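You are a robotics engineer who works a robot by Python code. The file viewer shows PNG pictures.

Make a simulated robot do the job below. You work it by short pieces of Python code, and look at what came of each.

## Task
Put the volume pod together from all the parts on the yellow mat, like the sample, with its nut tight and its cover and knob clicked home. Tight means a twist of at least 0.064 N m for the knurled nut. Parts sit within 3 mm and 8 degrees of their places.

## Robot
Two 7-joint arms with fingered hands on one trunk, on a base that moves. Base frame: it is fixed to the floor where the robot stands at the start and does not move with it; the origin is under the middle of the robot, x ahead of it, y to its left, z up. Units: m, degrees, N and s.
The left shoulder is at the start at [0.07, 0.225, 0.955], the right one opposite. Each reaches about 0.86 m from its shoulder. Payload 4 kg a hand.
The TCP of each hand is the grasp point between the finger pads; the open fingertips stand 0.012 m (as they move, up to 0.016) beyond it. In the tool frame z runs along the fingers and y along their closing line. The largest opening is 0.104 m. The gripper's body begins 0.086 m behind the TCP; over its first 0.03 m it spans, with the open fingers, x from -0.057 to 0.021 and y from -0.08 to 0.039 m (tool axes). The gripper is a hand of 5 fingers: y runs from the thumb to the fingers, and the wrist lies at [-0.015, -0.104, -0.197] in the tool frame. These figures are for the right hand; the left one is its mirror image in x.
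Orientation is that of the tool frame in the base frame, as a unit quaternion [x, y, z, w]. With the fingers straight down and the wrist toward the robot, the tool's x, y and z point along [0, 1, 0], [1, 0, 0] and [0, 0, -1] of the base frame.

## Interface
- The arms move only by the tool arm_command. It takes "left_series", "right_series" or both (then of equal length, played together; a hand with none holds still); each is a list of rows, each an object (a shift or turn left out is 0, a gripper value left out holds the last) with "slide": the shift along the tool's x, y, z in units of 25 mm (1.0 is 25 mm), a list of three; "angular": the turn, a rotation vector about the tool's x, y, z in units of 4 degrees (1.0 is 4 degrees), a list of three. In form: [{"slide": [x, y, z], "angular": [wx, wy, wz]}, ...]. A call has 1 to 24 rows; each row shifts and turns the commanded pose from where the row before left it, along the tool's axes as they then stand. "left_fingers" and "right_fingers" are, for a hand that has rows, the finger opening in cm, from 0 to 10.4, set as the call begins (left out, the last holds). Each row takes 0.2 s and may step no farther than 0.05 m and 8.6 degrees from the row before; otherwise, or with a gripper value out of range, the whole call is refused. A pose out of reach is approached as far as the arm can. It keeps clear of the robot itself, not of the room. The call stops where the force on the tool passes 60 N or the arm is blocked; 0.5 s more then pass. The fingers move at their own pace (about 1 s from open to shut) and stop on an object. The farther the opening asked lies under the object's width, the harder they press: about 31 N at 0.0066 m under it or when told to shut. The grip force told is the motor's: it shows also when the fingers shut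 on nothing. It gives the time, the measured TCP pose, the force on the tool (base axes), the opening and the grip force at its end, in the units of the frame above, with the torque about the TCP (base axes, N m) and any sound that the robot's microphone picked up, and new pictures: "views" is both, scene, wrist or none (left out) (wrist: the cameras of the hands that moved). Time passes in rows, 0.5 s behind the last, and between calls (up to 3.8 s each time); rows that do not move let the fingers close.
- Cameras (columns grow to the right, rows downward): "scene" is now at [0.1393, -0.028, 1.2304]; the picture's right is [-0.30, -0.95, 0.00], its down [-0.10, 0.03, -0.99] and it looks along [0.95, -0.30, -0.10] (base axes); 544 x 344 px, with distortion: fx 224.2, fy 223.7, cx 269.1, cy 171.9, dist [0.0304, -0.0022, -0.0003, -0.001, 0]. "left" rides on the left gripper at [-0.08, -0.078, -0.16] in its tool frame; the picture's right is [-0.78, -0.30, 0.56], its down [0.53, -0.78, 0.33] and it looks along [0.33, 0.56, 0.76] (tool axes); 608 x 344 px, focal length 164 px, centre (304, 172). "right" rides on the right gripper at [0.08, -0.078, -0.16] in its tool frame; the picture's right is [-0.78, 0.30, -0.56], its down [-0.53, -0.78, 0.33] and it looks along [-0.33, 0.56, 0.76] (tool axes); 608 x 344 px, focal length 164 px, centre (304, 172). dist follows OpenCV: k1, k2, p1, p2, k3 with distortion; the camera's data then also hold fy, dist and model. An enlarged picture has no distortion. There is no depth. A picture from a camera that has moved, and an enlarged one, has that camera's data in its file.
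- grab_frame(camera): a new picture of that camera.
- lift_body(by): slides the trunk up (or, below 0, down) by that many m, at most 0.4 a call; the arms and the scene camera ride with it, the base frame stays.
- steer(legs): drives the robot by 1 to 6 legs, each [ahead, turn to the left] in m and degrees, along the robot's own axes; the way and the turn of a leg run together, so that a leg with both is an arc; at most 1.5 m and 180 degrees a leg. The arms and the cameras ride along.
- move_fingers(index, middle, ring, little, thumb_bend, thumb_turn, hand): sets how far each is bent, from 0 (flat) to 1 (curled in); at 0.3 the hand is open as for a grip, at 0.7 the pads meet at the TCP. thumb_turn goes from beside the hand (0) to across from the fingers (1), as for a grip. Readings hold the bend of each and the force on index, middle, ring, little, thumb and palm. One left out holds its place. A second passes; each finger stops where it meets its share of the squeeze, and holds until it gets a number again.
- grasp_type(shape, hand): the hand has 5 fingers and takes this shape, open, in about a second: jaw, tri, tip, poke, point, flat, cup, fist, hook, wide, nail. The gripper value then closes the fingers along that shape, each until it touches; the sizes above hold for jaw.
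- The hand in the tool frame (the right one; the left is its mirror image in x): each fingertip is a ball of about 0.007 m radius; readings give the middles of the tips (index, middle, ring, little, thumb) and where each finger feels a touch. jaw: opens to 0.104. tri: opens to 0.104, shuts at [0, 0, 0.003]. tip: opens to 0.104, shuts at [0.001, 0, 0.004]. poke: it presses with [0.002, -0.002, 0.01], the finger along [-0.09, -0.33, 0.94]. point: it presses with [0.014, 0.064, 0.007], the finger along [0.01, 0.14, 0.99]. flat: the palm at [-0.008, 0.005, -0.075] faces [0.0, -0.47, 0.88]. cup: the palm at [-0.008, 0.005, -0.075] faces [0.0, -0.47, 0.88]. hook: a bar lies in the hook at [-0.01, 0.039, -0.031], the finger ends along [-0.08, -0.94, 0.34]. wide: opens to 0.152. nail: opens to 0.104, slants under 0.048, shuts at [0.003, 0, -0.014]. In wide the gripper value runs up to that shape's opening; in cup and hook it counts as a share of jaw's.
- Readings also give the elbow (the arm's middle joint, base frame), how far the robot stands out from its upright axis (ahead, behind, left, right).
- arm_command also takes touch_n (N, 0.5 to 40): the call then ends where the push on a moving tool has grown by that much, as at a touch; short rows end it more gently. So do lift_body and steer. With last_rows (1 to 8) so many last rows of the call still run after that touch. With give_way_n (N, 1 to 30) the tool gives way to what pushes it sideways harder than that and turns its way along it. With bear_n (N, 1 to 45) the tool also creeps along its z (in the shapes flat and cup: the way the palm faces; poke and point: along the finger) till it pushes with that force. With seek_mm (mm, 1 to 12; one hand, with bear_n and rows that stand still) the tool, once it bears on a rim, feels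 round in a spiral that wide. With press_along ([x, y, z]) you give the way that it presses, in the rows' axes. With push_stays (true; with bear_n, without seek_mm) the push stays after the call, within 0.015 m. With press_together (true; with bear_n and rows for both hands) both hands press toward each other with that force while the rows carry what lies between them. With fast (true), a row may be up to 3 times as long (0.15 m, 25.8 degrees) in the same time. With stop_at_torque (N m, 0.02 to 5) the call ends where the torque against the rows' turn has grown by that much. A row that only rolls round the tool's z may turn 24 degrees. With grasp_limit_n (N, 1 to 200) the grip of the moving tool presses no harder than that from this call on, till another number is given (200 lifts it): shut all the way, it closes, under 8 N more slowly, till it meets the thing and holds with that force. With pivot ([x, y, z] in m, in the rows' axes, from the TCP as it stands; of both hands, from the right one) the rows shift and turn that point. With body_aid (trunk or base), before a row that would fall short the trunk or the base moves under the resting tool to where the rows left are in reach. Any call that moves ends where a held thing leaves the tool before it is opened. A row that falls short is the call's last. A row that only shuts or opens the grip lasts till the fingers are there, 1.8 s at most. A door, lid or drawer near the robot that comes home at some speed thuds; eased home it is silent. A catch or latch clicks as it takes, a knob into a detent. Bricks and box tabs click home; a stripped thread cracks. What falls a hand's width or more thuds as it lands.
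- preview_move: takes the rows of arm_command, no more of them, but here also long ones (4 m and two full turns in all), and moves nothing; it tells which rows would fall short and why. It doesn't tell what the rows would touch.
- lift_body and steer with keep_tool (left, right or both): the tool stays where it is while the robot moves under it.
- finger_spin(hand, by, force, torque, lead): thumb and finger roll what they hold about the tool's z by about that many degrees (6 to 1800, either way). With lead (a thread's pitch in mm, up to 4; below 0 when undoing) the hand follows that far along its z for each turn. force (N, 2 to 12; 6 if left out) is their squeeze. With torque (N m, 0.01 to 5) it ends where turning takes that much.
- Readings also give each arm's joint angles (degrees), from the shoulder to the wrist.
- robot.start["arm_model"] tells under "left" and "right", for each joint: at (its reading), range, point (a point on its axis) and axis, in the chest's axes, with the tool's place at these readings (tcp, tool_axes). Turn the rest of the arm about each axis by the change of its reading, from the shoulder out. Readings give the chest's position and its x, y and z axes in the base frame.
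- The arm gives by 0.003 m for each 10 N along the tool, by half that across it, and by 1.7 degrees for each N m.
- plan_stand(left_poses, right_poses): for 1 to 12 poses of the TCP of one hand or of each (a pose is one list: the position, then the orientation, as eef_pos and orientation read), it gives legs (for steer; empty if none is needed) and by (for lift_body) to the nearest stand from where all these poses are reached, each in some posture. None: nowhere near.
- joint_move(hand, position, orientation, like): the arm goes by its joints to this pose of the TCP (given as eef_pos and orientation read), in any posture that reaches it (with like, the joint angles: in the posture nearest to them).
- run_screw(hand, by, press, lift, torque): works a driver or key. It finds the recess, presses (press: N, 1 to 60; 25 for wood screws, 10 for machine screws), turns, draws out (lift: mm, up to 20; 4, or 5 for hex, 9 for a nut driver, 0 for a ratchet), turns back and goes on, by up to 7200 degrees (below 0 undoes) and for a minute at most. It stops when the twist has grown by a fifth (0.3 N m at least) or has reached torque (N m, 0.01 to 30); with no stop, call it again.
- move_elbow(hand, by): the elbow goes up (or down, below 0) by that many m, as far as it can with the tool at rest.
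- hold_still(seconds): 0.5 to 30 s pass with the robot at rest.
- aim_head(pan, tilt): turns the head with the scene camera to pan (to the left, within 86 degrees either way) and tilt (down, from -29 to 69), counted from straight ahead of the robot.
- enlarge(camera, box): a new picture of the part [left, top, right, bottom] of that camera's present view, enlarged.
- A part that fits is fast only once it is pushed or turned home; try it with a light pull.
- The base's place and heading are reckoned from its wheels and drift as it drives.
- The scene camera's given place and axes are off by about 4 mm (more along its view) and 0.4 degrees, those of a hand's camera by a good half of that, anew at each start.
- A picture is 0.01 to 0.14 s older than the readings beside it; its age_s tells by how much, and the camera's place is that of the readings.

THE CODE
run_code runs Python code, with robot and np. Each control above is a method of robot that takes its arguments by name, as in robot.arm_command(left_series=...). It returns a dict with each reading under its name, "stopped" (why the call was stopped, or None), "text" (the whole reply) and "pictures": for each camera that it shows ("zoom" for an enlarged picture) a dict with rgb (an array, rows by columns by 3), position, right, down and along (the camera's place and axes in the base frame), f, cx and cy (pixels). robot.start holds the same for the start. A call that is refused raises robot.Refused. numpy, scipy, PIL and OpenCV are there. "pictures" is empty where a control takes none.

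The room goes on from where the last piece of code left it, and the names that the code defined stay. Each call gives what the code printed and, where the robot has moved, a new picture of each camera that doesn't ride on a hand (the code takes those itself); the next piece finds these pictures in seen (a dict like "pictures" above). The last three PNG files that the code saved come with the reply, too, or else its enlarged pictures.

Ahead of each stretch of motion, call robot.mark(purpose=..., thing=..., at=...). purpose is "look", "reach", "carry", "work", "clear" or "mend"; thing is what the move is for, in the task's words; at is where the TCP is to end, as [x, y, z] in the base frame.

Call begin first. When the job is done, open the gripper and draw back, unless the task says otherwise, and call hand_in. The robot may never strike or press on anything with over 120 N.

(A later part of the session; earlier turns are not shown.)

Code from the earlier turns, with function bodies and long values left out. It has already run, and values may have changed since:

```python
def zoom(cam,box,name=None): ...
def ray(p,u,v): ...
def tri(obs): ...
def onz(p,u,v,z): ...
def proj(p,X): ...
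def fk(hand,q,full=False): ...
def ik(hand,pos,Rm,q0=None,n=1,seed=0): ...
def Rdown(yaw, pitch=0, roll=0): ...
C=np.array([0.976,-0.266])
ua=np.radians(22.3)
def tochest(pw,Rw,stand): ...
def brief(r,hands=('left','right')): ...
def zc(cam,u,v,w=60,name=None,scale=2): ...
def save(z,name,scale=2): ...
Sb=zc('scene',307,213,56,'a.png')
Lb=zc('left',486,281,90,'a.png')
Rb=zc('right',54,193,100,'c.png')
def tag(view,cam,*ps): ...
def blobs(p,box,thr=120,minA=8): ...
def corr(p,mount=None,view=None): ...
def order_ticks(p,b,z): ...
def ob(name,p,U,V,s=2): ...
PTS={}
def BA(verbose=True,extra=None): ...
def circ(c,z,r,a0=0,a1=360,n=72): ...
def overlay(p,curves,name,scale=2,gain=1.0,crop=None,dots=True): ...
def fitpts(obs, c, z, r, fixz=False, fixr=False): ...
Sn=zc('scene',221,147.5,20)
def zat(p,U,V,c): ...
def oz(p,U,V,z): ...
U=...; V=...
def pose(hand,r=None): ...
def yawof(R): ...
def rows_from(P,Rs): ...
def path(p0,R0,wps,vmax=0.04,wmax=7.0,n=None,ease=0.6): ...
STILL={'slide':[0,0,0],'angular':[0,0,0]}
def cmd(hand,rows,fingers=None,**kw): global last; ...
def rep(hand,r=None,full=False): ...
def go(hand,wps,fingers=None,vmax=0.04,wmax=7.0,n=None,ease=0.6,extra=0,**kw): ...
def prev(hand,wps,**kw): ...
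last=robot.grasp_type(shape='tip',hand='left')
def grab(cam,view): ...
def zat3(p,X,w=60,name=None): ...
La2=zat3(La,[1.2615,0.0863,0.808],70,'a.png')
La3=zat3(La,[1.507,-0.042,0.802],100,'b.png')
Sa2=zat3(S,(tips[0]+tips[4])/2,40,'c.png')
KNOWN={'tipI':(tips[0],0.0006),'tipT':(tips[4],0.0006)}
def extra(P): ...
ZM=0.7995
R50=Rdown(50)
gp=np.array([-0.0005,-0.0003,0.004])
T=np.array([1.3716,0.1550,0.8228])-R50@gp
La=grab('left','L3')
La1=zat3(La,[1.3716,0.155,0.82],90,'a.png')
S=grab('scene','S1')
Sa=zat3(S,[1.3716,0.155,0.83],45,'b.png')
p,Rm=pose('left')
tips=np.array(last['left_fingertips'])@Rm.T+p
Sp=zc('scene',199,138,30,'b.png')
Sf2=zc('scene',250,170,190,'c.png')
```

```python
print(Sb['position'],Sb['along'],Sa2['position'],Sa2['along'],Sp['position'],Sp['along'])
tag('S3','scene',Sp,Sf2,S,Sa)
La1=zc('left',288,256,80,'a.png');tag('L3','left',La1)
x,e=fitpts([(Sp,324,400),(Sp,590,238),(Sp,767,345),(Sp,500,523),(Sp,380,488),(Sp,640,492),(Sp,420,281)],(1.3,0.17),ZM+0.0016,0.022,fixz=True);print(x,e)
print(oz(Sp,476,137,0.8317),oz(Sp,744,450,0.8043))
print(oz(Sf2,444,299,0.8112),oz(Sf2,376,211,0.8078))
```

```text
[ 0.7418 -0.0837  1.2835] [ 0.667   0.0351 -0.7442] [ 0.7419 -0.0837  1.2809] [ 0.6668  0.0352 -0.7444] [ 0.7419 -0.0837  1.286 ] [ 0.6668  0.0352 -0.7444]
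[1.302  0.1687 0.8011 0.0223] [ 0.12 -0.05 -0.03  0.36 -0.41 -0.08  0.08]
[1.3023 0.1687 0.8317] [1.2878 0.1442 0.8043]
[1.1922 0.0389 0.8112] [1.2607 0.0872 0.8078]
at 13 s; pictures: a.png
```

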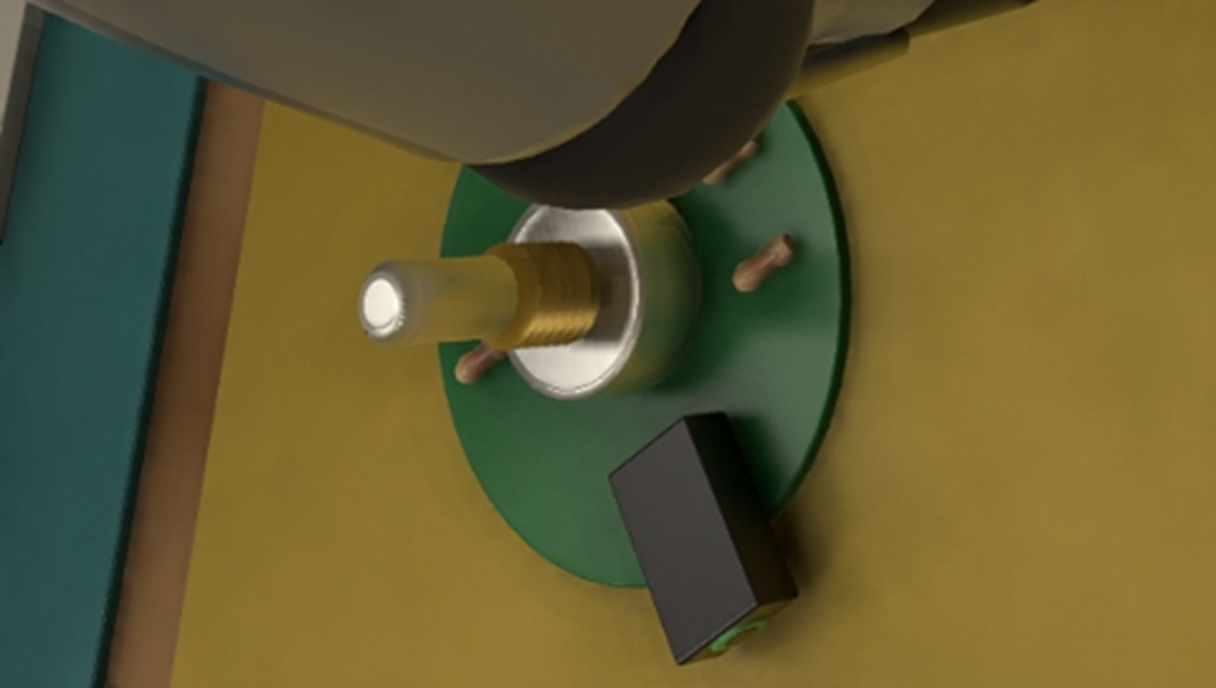

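```python
X,e=tri([(corr(Sp),476/2,137/2),(corr(La1),381/2,302/2)]);Xj,e2=tri([(corr(Sp),744/2,450/2),(corr(La1),738/2,636/2)]);print(X,e,Xj,e2)
R45=Rdown(45);T=np.array([X[0],X[1],0.8228])-R45@gp;print(T)
robot.mark(purpose='mend',thing='board with the pot',at=[float(t) for t in T])
p,_=pose('left')
r=go('left',[(p+[-0.012,0.002,0.024],R50),(T+[0.012,-0.002,0.034],R45),(T+[0,0,0.018],R45),(T,R45)],vmax=0.016)
print(r['chest position'])
La=grab('left','L4');La1=zat3(La,[*X[:2],0.82],90,'a.png')
S=grab('scene','S4');Sa=zat3(S,[*X[:2],0.825],45,'b.png')
p,Rm=pose('left');tips=np.array(last['left_fingertips'])@Rm.T+p;print(tips[[0,4]],tips[[0,4]].mean(0))
```

```text
[1.3023 0.169  0.8319] [0.0003210076441681732, 0.0003210076441681585] [1.288  0.1446 0.8043] [0.00031839361322986775, 0.0003183936132299575]
[1.3022 0.1695 0.8268]
t=15.0 stop=None left pos=[1.3008 0.1692 0.8249] yaw=45.3 z=[-0.0015 -0.0037 -1.    ] F=[-0.7, 1.1, -0.4] M=[0.0, 0.02, 0.01] w=0.026 gf=0.0 ff=[0.0, 0.0, 0.0, 0.0, 0.1, 0.0]
  | left joints allow a turn about the tool's z of: [160.0, -90.0]
[0.6135, -0.0758, 1.0724]
[[1.3154 0.1827 0.8205]
 [1.286  0.1545 0.8216]] [1.3007 0.1686 0.8211]
at 15 s; pictures: scene, a.png, b.png
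```

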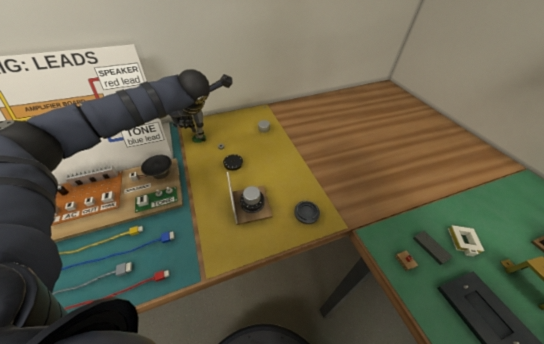

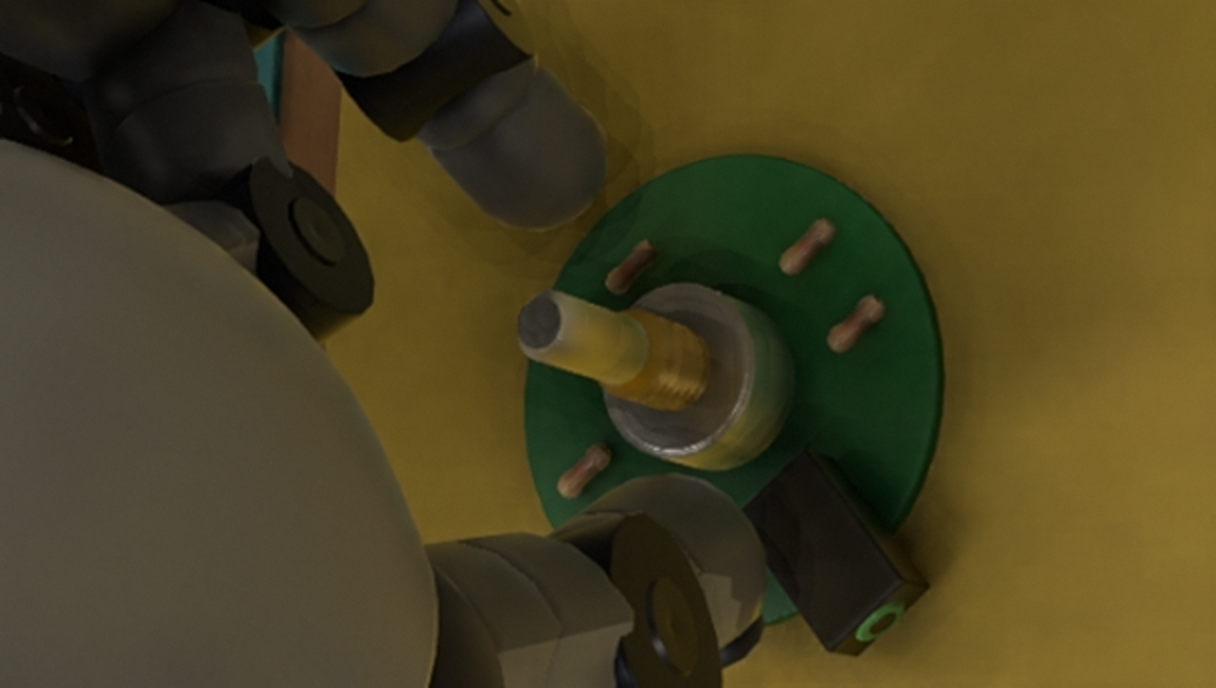

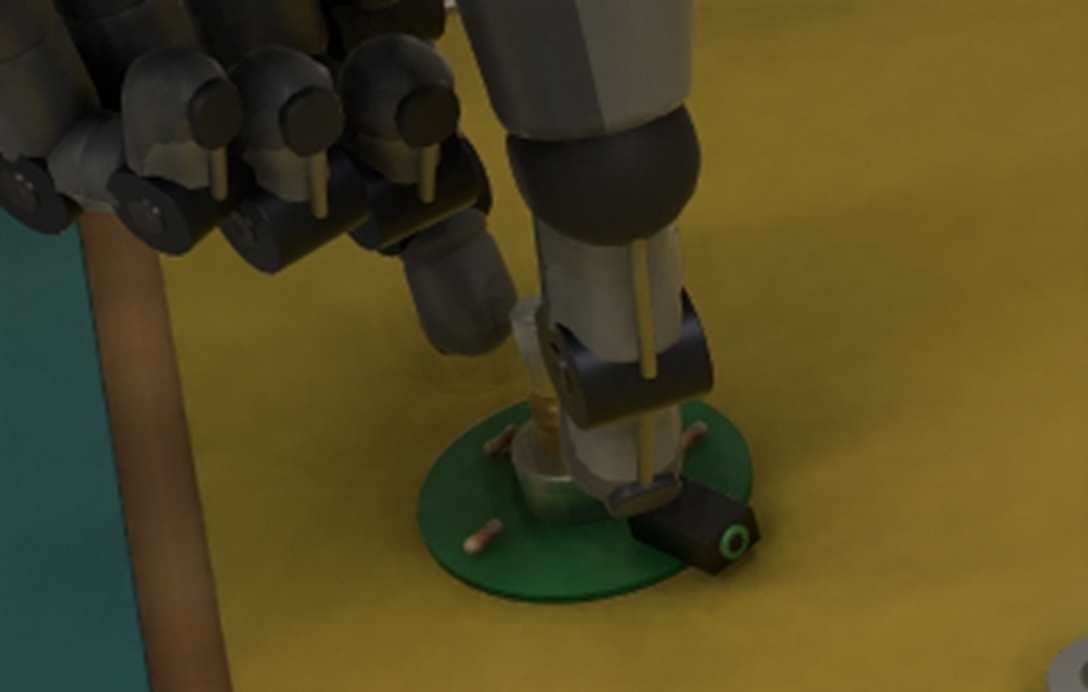

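```python
x,e=fitpts([(La1,525,395),(La1,745,153),(La1,941,360),(La1,900,518),(La1,880,218),(La1,600,220),(La1,548,520),(La1,780,622)],(1.3,0.17),ZM+0.0016,0.022);print(x,e)
print(tri([(corr(La1),538/2,322/2),(corr(Sa),530/2,308/2)]))
print(oz(La1,538,322,0.8319))
p,Rm=pose('left');A=np.array([La['right'],La['down'],La['along']]).T
print(Rm.T@(La['position']-p),Rm.T@A)
print('in tool',Rm.T@(np.array([x[0],x[1],0.8228])-p))
print(proj(corr(La1),tips[[0,4]])*2)
r=robot.grab_frame(camera='left');print(r.keys())
```

```text
[1.3062 0.0579 0.9853 0.0001] [-0.  0.  0. -0. -0. -0.  0.  0.]
(array([1.3022, 0.169 , 0.8314]), [0.0001286584090862405, 0.00012865840908607873])
[1.3022 0.1684 0.8319]
[-0.0802 -0.0778 -0.1612] [[-0.7756  0.536   0.3332]
 [-0.2985 -0.7767  0.5545]
 [ 0.5562  0.3307  0.7624]]
in tool [-0.082  -0.0754  0.0025]
[[537.8255 163.9301]
 [668.3491 580.8283]]
dict_keys(['stopped', 'text', 'taken', 'pictures'])
at 15 s; pictures: none, as the robot has not moved
```

```python
robot.mark(purpose='reach',thing='board with the pot',at=[1.3023,0.1693,0.8264])
p,Rm=pose('left')
r=go('left',[(p+[0.0015,0.0001,0.0015],Rm)],n=1)
r=cmd('left',[STILL]*2,fingers=0,grasp_limit_n=14);rep('left');print(r['left_fingertips'],r['chest position'])
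La=grab('left','L5');La1=zat3(La,[1.3022,0.1687,0.815],90,'a.png')
S=grab('scene','S5');Sa=zat3(S,[1.3022,0.1687,0.82],45,'b.png')
```

```text
t=15.6 stop=None left pos=[1.3026 0.169  0.8263] yaw=45.2 z=[-0.0041 -0.0048 -1.    ] F=[0.4, 0.1, 0.3] M=[-0.02, 0.01, 0.01] w=0.026 gf=0.1 ff=[0.0, 0.0, 0.1, 0.0, 0.1, 0.0]
  | left joints allow a turn about the tool's z of: [160.0, -90.0]
t=17.5 stop=None left pos=[1.3026 0.1691 0.8263] yaw=45.3 z=[-0.0041 -0.0048 -1.    ] F=[-0.7, 0.6, 0.3] M=[-0.03, 0.03, 0.01] w=0.0001 gf=13.7 ff=[0.0, 0.1, 0.0, 0.0, 0.0, 0.0]
  | left_mean force: [0.21, 0.15, 0.19]
  | right_mean force: [0.14, 0.09, 0.09]
  | left joints allow a turn about the tool's z of: [160.0, -90.0]
[[-0.004, -0.003, 0.002], [0.0094, -0.0021, -0.0534], [0.0239, -0.0067, -0.0619], [0.0355, -0.0081, -0.0674], [0.0056, -0.0005, 0.0001]] [0.6136, -0.0759, 1.0724]
at 18 s; pictures: scene, a.png, b.png
```

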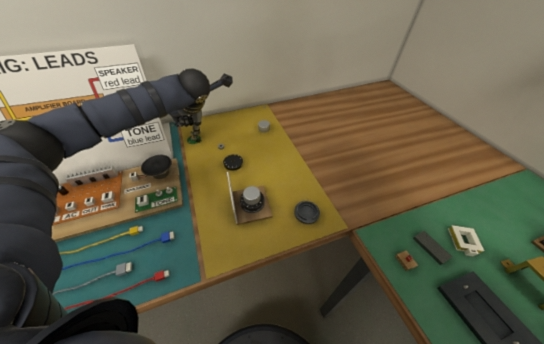

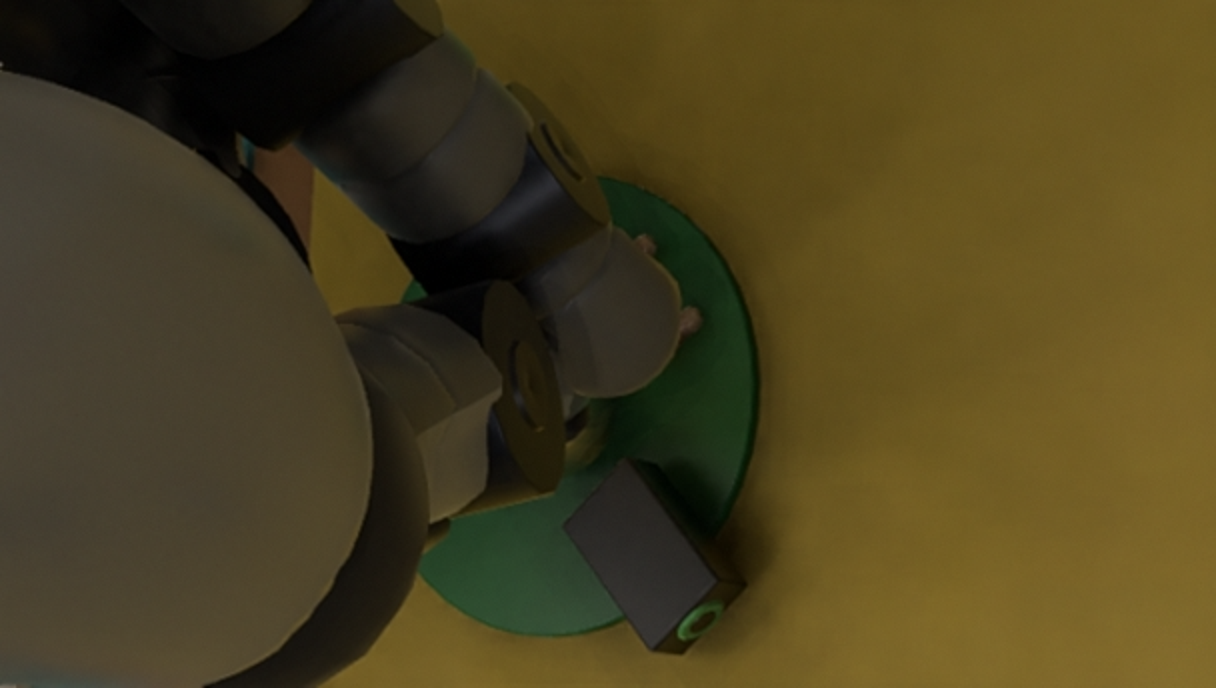

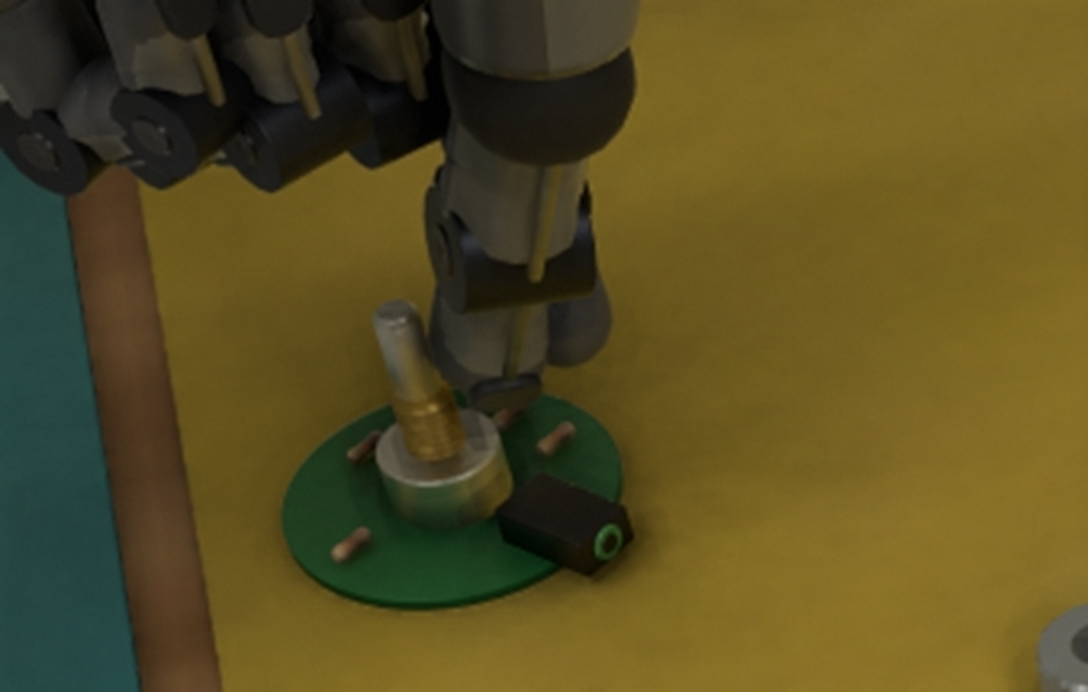

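```python
print(last['left_bend'],last.get('left_touches'),[k for k in last if 'left' in k])
x,e=fitpts([(Sa,283,512),(Sa,420,603),(Sa,540,577),(Sa,622,470),(Sa,590,413),(Sa,330,440),(Sa,330,585)],(1.29,0.18),ZM+0.0016,0.022,fixz=True);print(x,e)
Xs=oz(Sa,397,309,0.8317);Xj,e2=tri([(corr(Sa),608/2,541/2),(corr(La1),700/2,621/2)]);print(Xs,Xj,e2,np.degrees(np.arctan2(Xj[1]-Xs[1],Xj[0]-Xs[0]))%360)
p,Rm=pose('left');print('shaft in tool',Rm.T@(np.r_[Xs[:2],0.823]-p))
Sg=zc('scene',160,110,220,'a.png');tag('S5','scene',Sg);save(La,'b.png')
```

```text
[0.72, 0.97, 0.99, 1.0, 0.72, 1.0] None ['left_eef_pos', 'left_orientation', 'left_force', 'left_mean force', 'left_moment', 'left_gripper_width', 'left_finger_force', 'left_shape', 'left_bend', 'left_finger forces', 'left_fingertips', 'left_joint angles', 'left_elbow', "left joints allow a turn about the tool's z of", 'trunk travel left (down, up)']
[1.2937 0.1829 0.8011 0.0224] [ 0.12 -0.23  0.35 -0.21  0.07 -0.02 -0.07]
[1.2945 0.1829 0.8317] [1.282  0.1579 0.8034] [0.000603904332945754, 0.0006039043329456798] 243.38817612285362
shaft in tool [0.0155 0.0042 0.0033]
at 18 s; pictures: a.png, b.png
```

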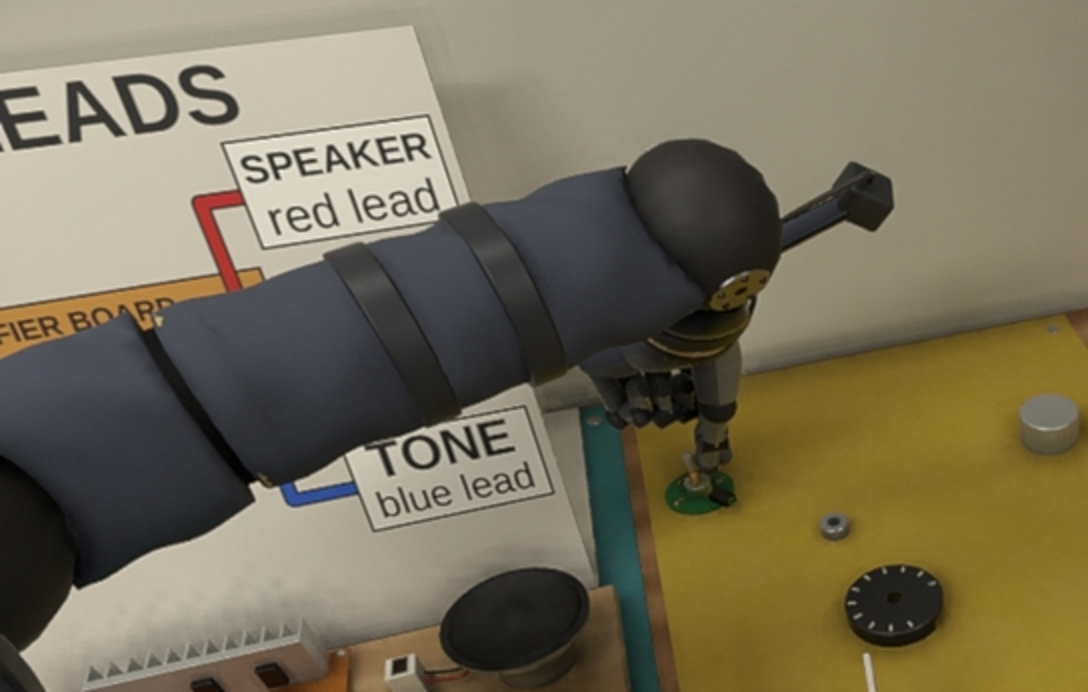

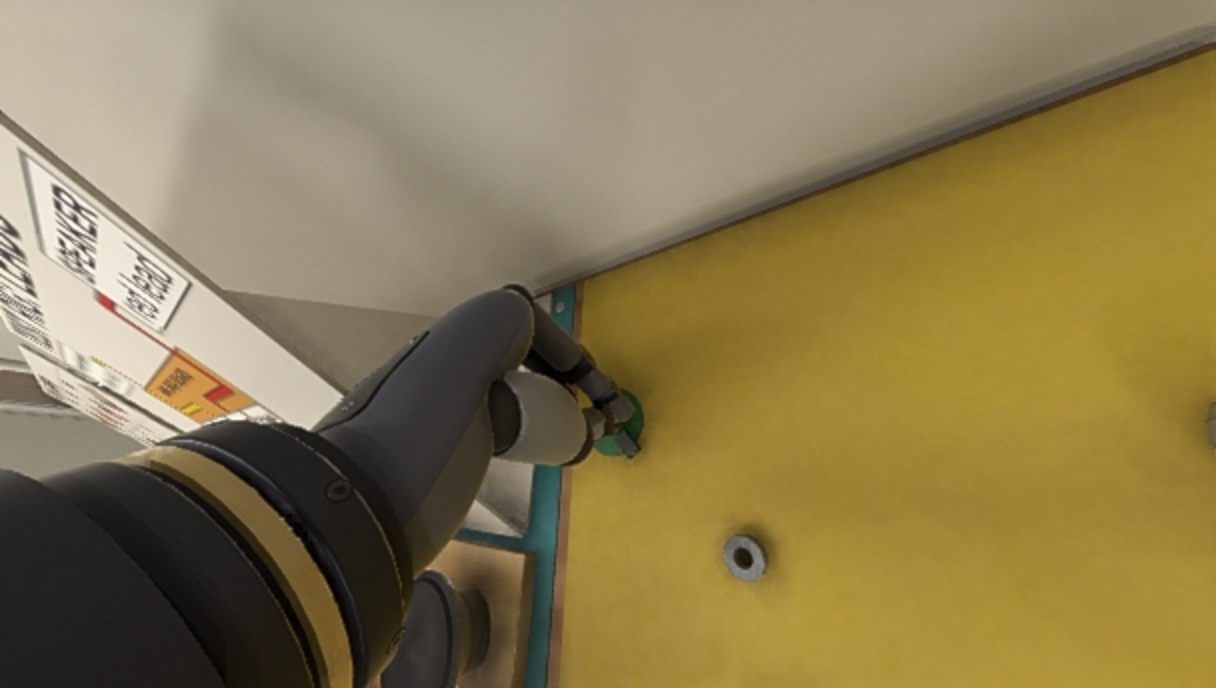

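```python
def uv(X): return np.array([(X[:2]-C)@U,(X[:2]-C)@V,X[2]])
U=np.array([np.cos(ua),np.sin(ua)]);V=np.array([-U[1],U[0]])
print('sign foot',uv(oz(La,527,535,ZM)),uv(oz(Sg,598,585,ZM)))
print('sign label',uv(tri([(corr(La),20/2,150/2),(corr(Sg),429/2,115/2)])[0]))
print('sign label2',uv(tri([(corr(La),191/2,283/2),(corr(Sg),462/2,215/2)])[0]))
print('board',uv(np.r_[Xs[:2],ZM]))
for yaw in (15,22,30,45):
    R_=Rdown(yaw);print(yaw,[uv(np.r_[Xs[:2],0.827]+R_@np.array(t)) for t in ([0.058,0.041,-0.02],[0.058,0,-0.09],[0.058,-0.05,-0.12],[0.015,-0.104,-0.197])])
```

```text
sign foot [0.3913 0.3638 0.7995] [0.398  0.3645 0.7995]
sign label [0.5208 0.3695 1.0303]
sign label2 [0.4961 0.3698 0.9872]
board [0.465  0.2945 0.7995]
15 [array([0.5131, 0.3468, 0.847 ]), array([0.4724, 0.352 , 0.917 ]), array([0.4228, 0.3584, 0.947 ]), array([0.3638, 0.3226, 1.024 ])]
22 [array([0.5063, 0.3523, 0.847 ]), array([0.4653, 0.3525, 0.917 ]), array([0.4153, 0.3528, 0.947 ]), array([0.3611, 0.31  , 1.024 ])]
30 [array([0.4979, 0.3575, 0.847 ]), array([0.4572, 0.352 , 0.917 ]), array([0.4077, 0.3453, 0.947 ]), array([0.3599, 0.2954, 1.024 ])]
45 [array([0.4805, 0.3638, 0.847 ]), array([0.4426, 0.348 , 0.917 ]), array([0.3965, 0.3287, 0.947 ]), array([0.3633, 0.2682, 1.024 ])]
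at 18 s; pictures: none, as the robot has not moved
```

```python
cb=np.array([1.2941,0.1829]);R22=Rdown(22)
robot.mark(purpose='mend',thing='board with the pot',at=[1.2941,0.1829,0.827])
p,Rm=pose('left')
r=go('left',[(p+[0.001,-0.001,0.02],Rdown(41)),([1.2945,0.1815,0.862],R22)],vmax=0.014,wmax=6)
last=robot.grasp_type(shape='tri',hand='left');print(last['left_fingertips'],last['left_bend']);rep('left')
```

```text
t=19.6 stop=None left pos=[1.2952 0.1818 0.863 ] yaw=21.8 z=[ 0.0028  0.0005 -1.    ] F=[-0.6, -0.2, 0.3] M=[0.0, 0.01, -0.03] w=0.0001 gf=13.6 ff=[0.1, 0.0, 0.0, 0.1, 0.0, 0.0]
  | left joints allow a turn about the tool's z of: [140.0, -120.0]
[[-0.0067, 0.0556, 0.004], [0.0095, 0.0569, 0.0041], [0.0249, -0.0072, -0.0545], [0.0365, -0.0084, -0.0615], [0.0, -0.0574, 0.0017]] [0.33, 0.32, 0.95, 0.96, 0.35, 0.98]
t=20.7 stop=None left pos=[1.2956 0.1819 0.8631] yaw=21.9 z=[ 0.0028  0.0005 -1.    ] F=[-0.6, 0.2, -0.3] M=[-0.02, -0.01, -0.05] w=0.0947 gf=0.0 ff=[0.0, 0.0, 0.0, 0.0, 0.0, 0.1]
at 21 s; pictures: scene
```

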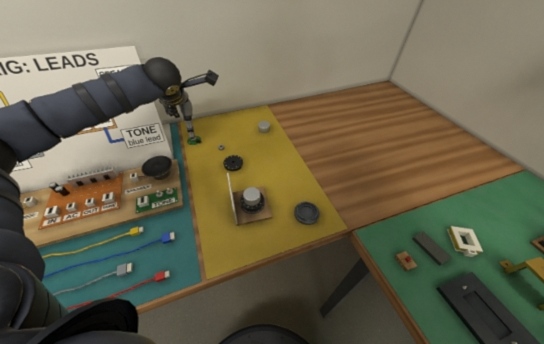

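```python
gp=np.array([0.001,0.0015,0.004]);T=np.r_[cb,0.8232]-R22@gp;print(T)
r=go('left',[(T+[0,0,0.02],R22),(T,R22)],fingers=1.8,vmax=0.009)
print(r['left_fingertips'],r['chest position'])
La=grab('left','L6');La1=zat3(La,[*cb,0.82],90,'a.png')
S=grab('scene','S6');Sa=zat3(S,[*cb,0.825],45,'b.png')
p,Rm=pose('left');tips=np.array(last['left_fingertips'])@Rm.T+p;print(tips[[0,1,4]],proj(corr(La1),tips[[0,1,4]])*2)
```

```text
[1.2931 0.1814 0.8272]
t=24.4 stop=None left pos=[1.2946 0.1817 0.8265] yaw=22.0 z=[ 0.0044 -0.0006 -1.    ] F=[0.7, -0.1, 0.1] M=[0.01, 0.0, -0.02] w=0.0275 gf=4.8 ff=[0.0, 0.0, 0.0, 0.1, 0.0, 0.1]
  | left joints allow a turn about the tool's z of: [140.0, -120.0]
[[-0.0095, 0.0188, 0.0036], [0.0091, 0.0187, 0.0025], [0.0249, -0.0072, -0.0545], [0.0365, -0.0084, -0.0615], [0.0009, -0.0181, 0.0037]] [0.6137, -0.075, 1.0759]
[[1.3156 0.1799 0.823 ]
 [1.3085 0.1971 0.8241]
 [1.2775 0.1757 0.8227]] [[619.6588 100.853 ]
 [458.2669 198.4103]
 [662.2658 527.1898]]
at 25 s; pictures: scene, a.png, b.png
```

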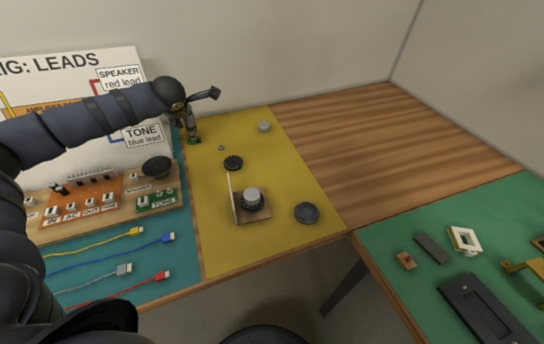

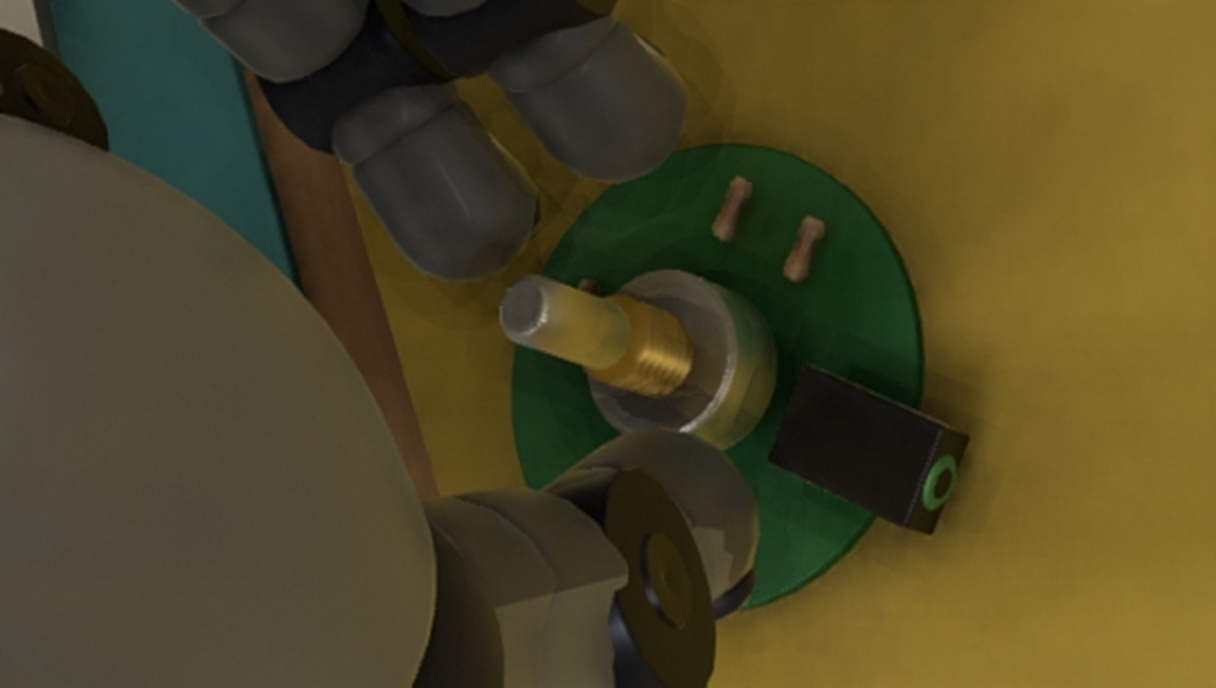

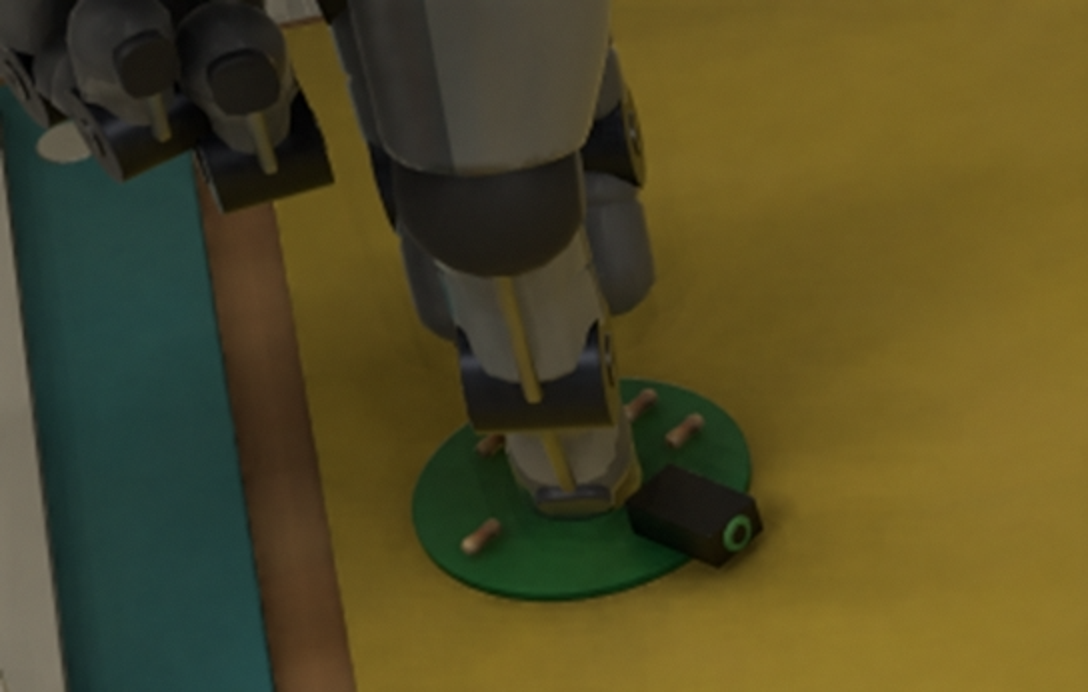

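```python
x,e=fitpts([(La1,512,380),(La1,735,143),(La1,922,350),(La1,860,203),(La1,600,200),(La1,528,485),(La1,830,566),(La1,760,603)],(1.29,0.18),ZM+0.0016,0.022,fixz=True);print(x,e,oz(La1,524,309,0.8317))
c1=(x[:2]+oz(La1,524,309,0.8317)[:2])/2
p,Rm=pose('left');print('in tool',Rm.T@(np.r_[c1,0.8232]-p))
gp=np.array([0.0002,0.0018,0.0033]);T=np.r_[c1,0.8166]-Rm@gp;print(T)
r=go('left',[(T,Rm)],n=2);print(r['left_fingertips'])
r=cmd('left',[STILL]*2,fingers=0,grasp_limit_n=4);rep('left');print(r['left_fingertips'],r['left_bend'])
La=grab('left','L7');La1=zat3(La,[*cb,0.812],90,'a.png')
S=grab('scene','S7');Sa=zat3(S,[*cb,0.815],45,'b.png')
```

```text
[1.295  0.1838 0.8011 0.0225] [ 0.21  0.12  0.22 -0.17 -0.21 -0.    0.07 -0.23] [1.2952 0.1841 0.8317]
in tool [0.0019 0.0013 0.0033]
[1.2935 0.1831 0.8199]
t=25.3 stop=None left pos=[1.2922 0.1835 0.8201] yaw=21.9 z=[ 0.0044 -0.0006 -1.    ] F=[-0.1, -0.3, -1.0] M=[-0.01, -0.01, -0.02] w=0.0165 gf=0.0 ff=[0.0, 0.0, 0.0, 0.1, 0.1, 0.0]
  | left joints allow a turn about the tool's z of: [140.0, -120.0]
[[-0.0087, 0.0154, 0.0038], [0.0087, 0.016, 0.0036], [0.0249, -0.0072, -0.0545], [0.0365, -0.0084, -0.0615], [0.0008, -0.0169, 0.0024]]
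t=26.6 stop=None left pos=[1.2921 0.1832 0.8203] yaw=21.9 z=[ 0.0056  0.0011 -1.    ] F=[0.0, -0.3, 1.0] M=[-0.02, -0.03, 0.04] w=0.0019 gf=3.3 ff=[2.7, 2.7, 0.1, 0.1, 3.0, 0.1]
  | left_mean force: [0.21, 0.27, 0.18]
  | right_mean force: [0.29, -0.17, -0.03]
  | left joints allow a turn about the tool's z of: [140.0, -120.0]
[[-0.0092, 0.0057, 0.0043], [0.0091, 0.008, 0.0033], [0.0249, -0.0063, -0.0589], [0.0358, -0.0074, -0.0649], [-0.0006, -0.0095, 0.0032]] [0.7, 0.69, 0.97, 0.98, 0.68, 1.0]
at 27 s; pictures: scene, a.png, b.png
```

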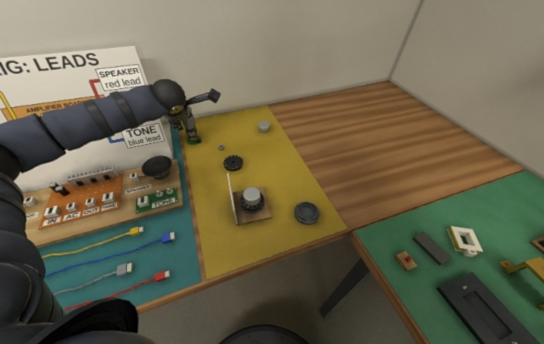

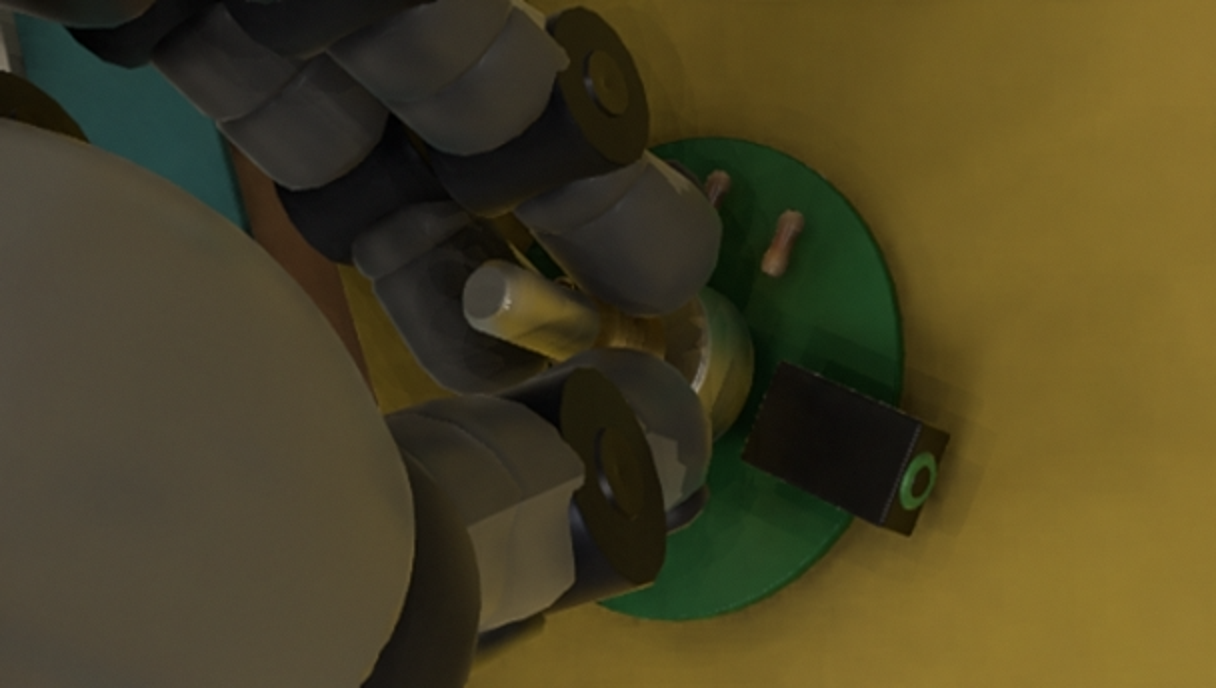

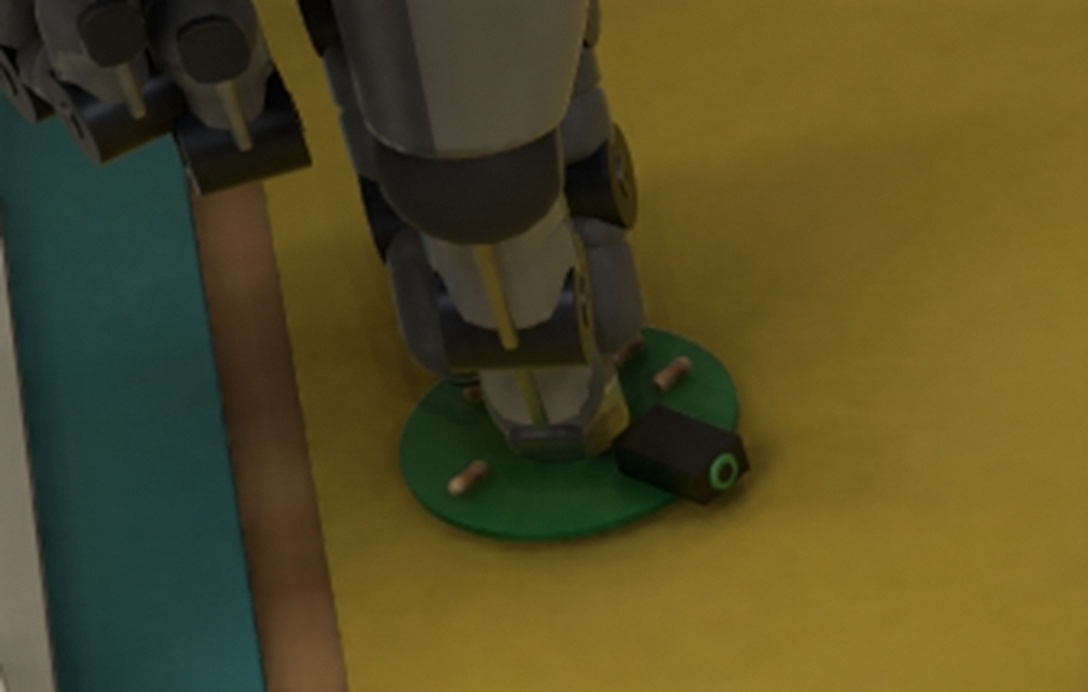

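```python
xB,e=fitpts([(Sb,400,310),(Sb,530,205),(Sb,687,340),(Sb,555,451),(Lb,420,275),(Lb,530,188),(Lb,787,405),(Lb,670,484),(Rb,416,365),(Rb,650,233),(Rb,560,449)],(1.035,-0.165),0.81,0.018);print(xB,e)
cB=xB[:2];nB=np.mean([np.degrees(np.arctan2(*(PTS[k][:2]-cB)[::-1]))%360 for k in ('n1','n2')]);print('notch',nB)
x,e=fitpts([(La1,720,137),(La1,901,340),(La1,835,192),(La1,790,572),(La1,680,620),(La1,600,602),(La1,848,520)],(1.29,0.18),ZM+0.0016,0.022,fixz=True);print(x,e,oz(La1,487,295,0.8317))
J=np.array([oz(La1,U_,V_,ZM+0.0076) for U_,V_ in ((742,459),(782,362),(920,424),(882,526))]);hj=np.degrees(np.arctan2(*(J[2]+J[3]-J[0]-J[1])[1::-1]))%360;print(hj,np.degrees(np.arctan2(*((J[2]+J[3])[:2]/2-x[:2])[::-1]))%360)
p,Rm=pose('left');bt=Rm.T@(np.r_[x[:2],ZM]-p);print('board bottom in tool',bt)
yawP=yawof(Rm)+nB-hj;RP=Rdown(yawP);T=np.r_[cB,0.8157+0.008]-RP@bt;print(yawP,T)
robot.mark(purpose='carry',thing='board with the pot',at=[float(T[0]),float(T[1]),0.829])
r=go('left',[(p+[0,-0.002,0.025],R22),([1.255,0.10,0.90],Rdown(12)),([1.14,-0.08,0.905],Rdown(-15)),(T+[0.012,0.004,0.028],RP),(T,RP)],vmax=0.03)
print(r['left_fingertips'])
La=grab('left','L8');La1=zat3(La,[*cB,0.82],110,'a.png')
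S=grab('scene','S8');Sa=zat3(S,[*cB,0.825],60,'b.png')
Ra=grab('right','R8');Ra1=zat3(Ra,[*cB,0.825],90,'c.png')
```

```text
[ 1.0318 -0.1671  0.8078  0.0179] [ 0.02 -0.05  0.1  -0.06  0.07 -0.02 -0.03 -0.13  0.13 -0.07  0.04]
notch 187.3100437526919
[1.2938 0.1819 0.8011 0.0222] [-0.02  0.27 -0.13 -0.44  0.2   0.03  0.08] [1.2945 0.1824 0.8317]
243.3412574052681 243.33759171810172
board bottom in tool [-0.0018  0.001   0.0208]
-34.17426248258451 [ 1.032  -0.165   0.8445]
t=31.4 stop=None left pos=[ 1.033  -0.1667  0.8439] yaw=-34.1 z=[-0.0072  0.0007 -1.    ] F=[-0.9, -0.3, -0.1] M=[-0.01, -0.02, 0.01] w=0.002 gf=3.5 ff=[0.8, 0.9, 0.0, 0.0, 1.4, 0.0]
  | left joints allow a turn about the tool's z of: [240.0, -100.0]
[[-0.0089, 0.0046, 0.0023], [0.0092, 0.0055, 0.0032], [0.0256, -0.0071, -0.0608], [0.0352, -0.0072, -0.0675], [0.0, -0.0089, 0.0017]]
at 31 s; pictures: scene, a.png, b.png, c.png
```

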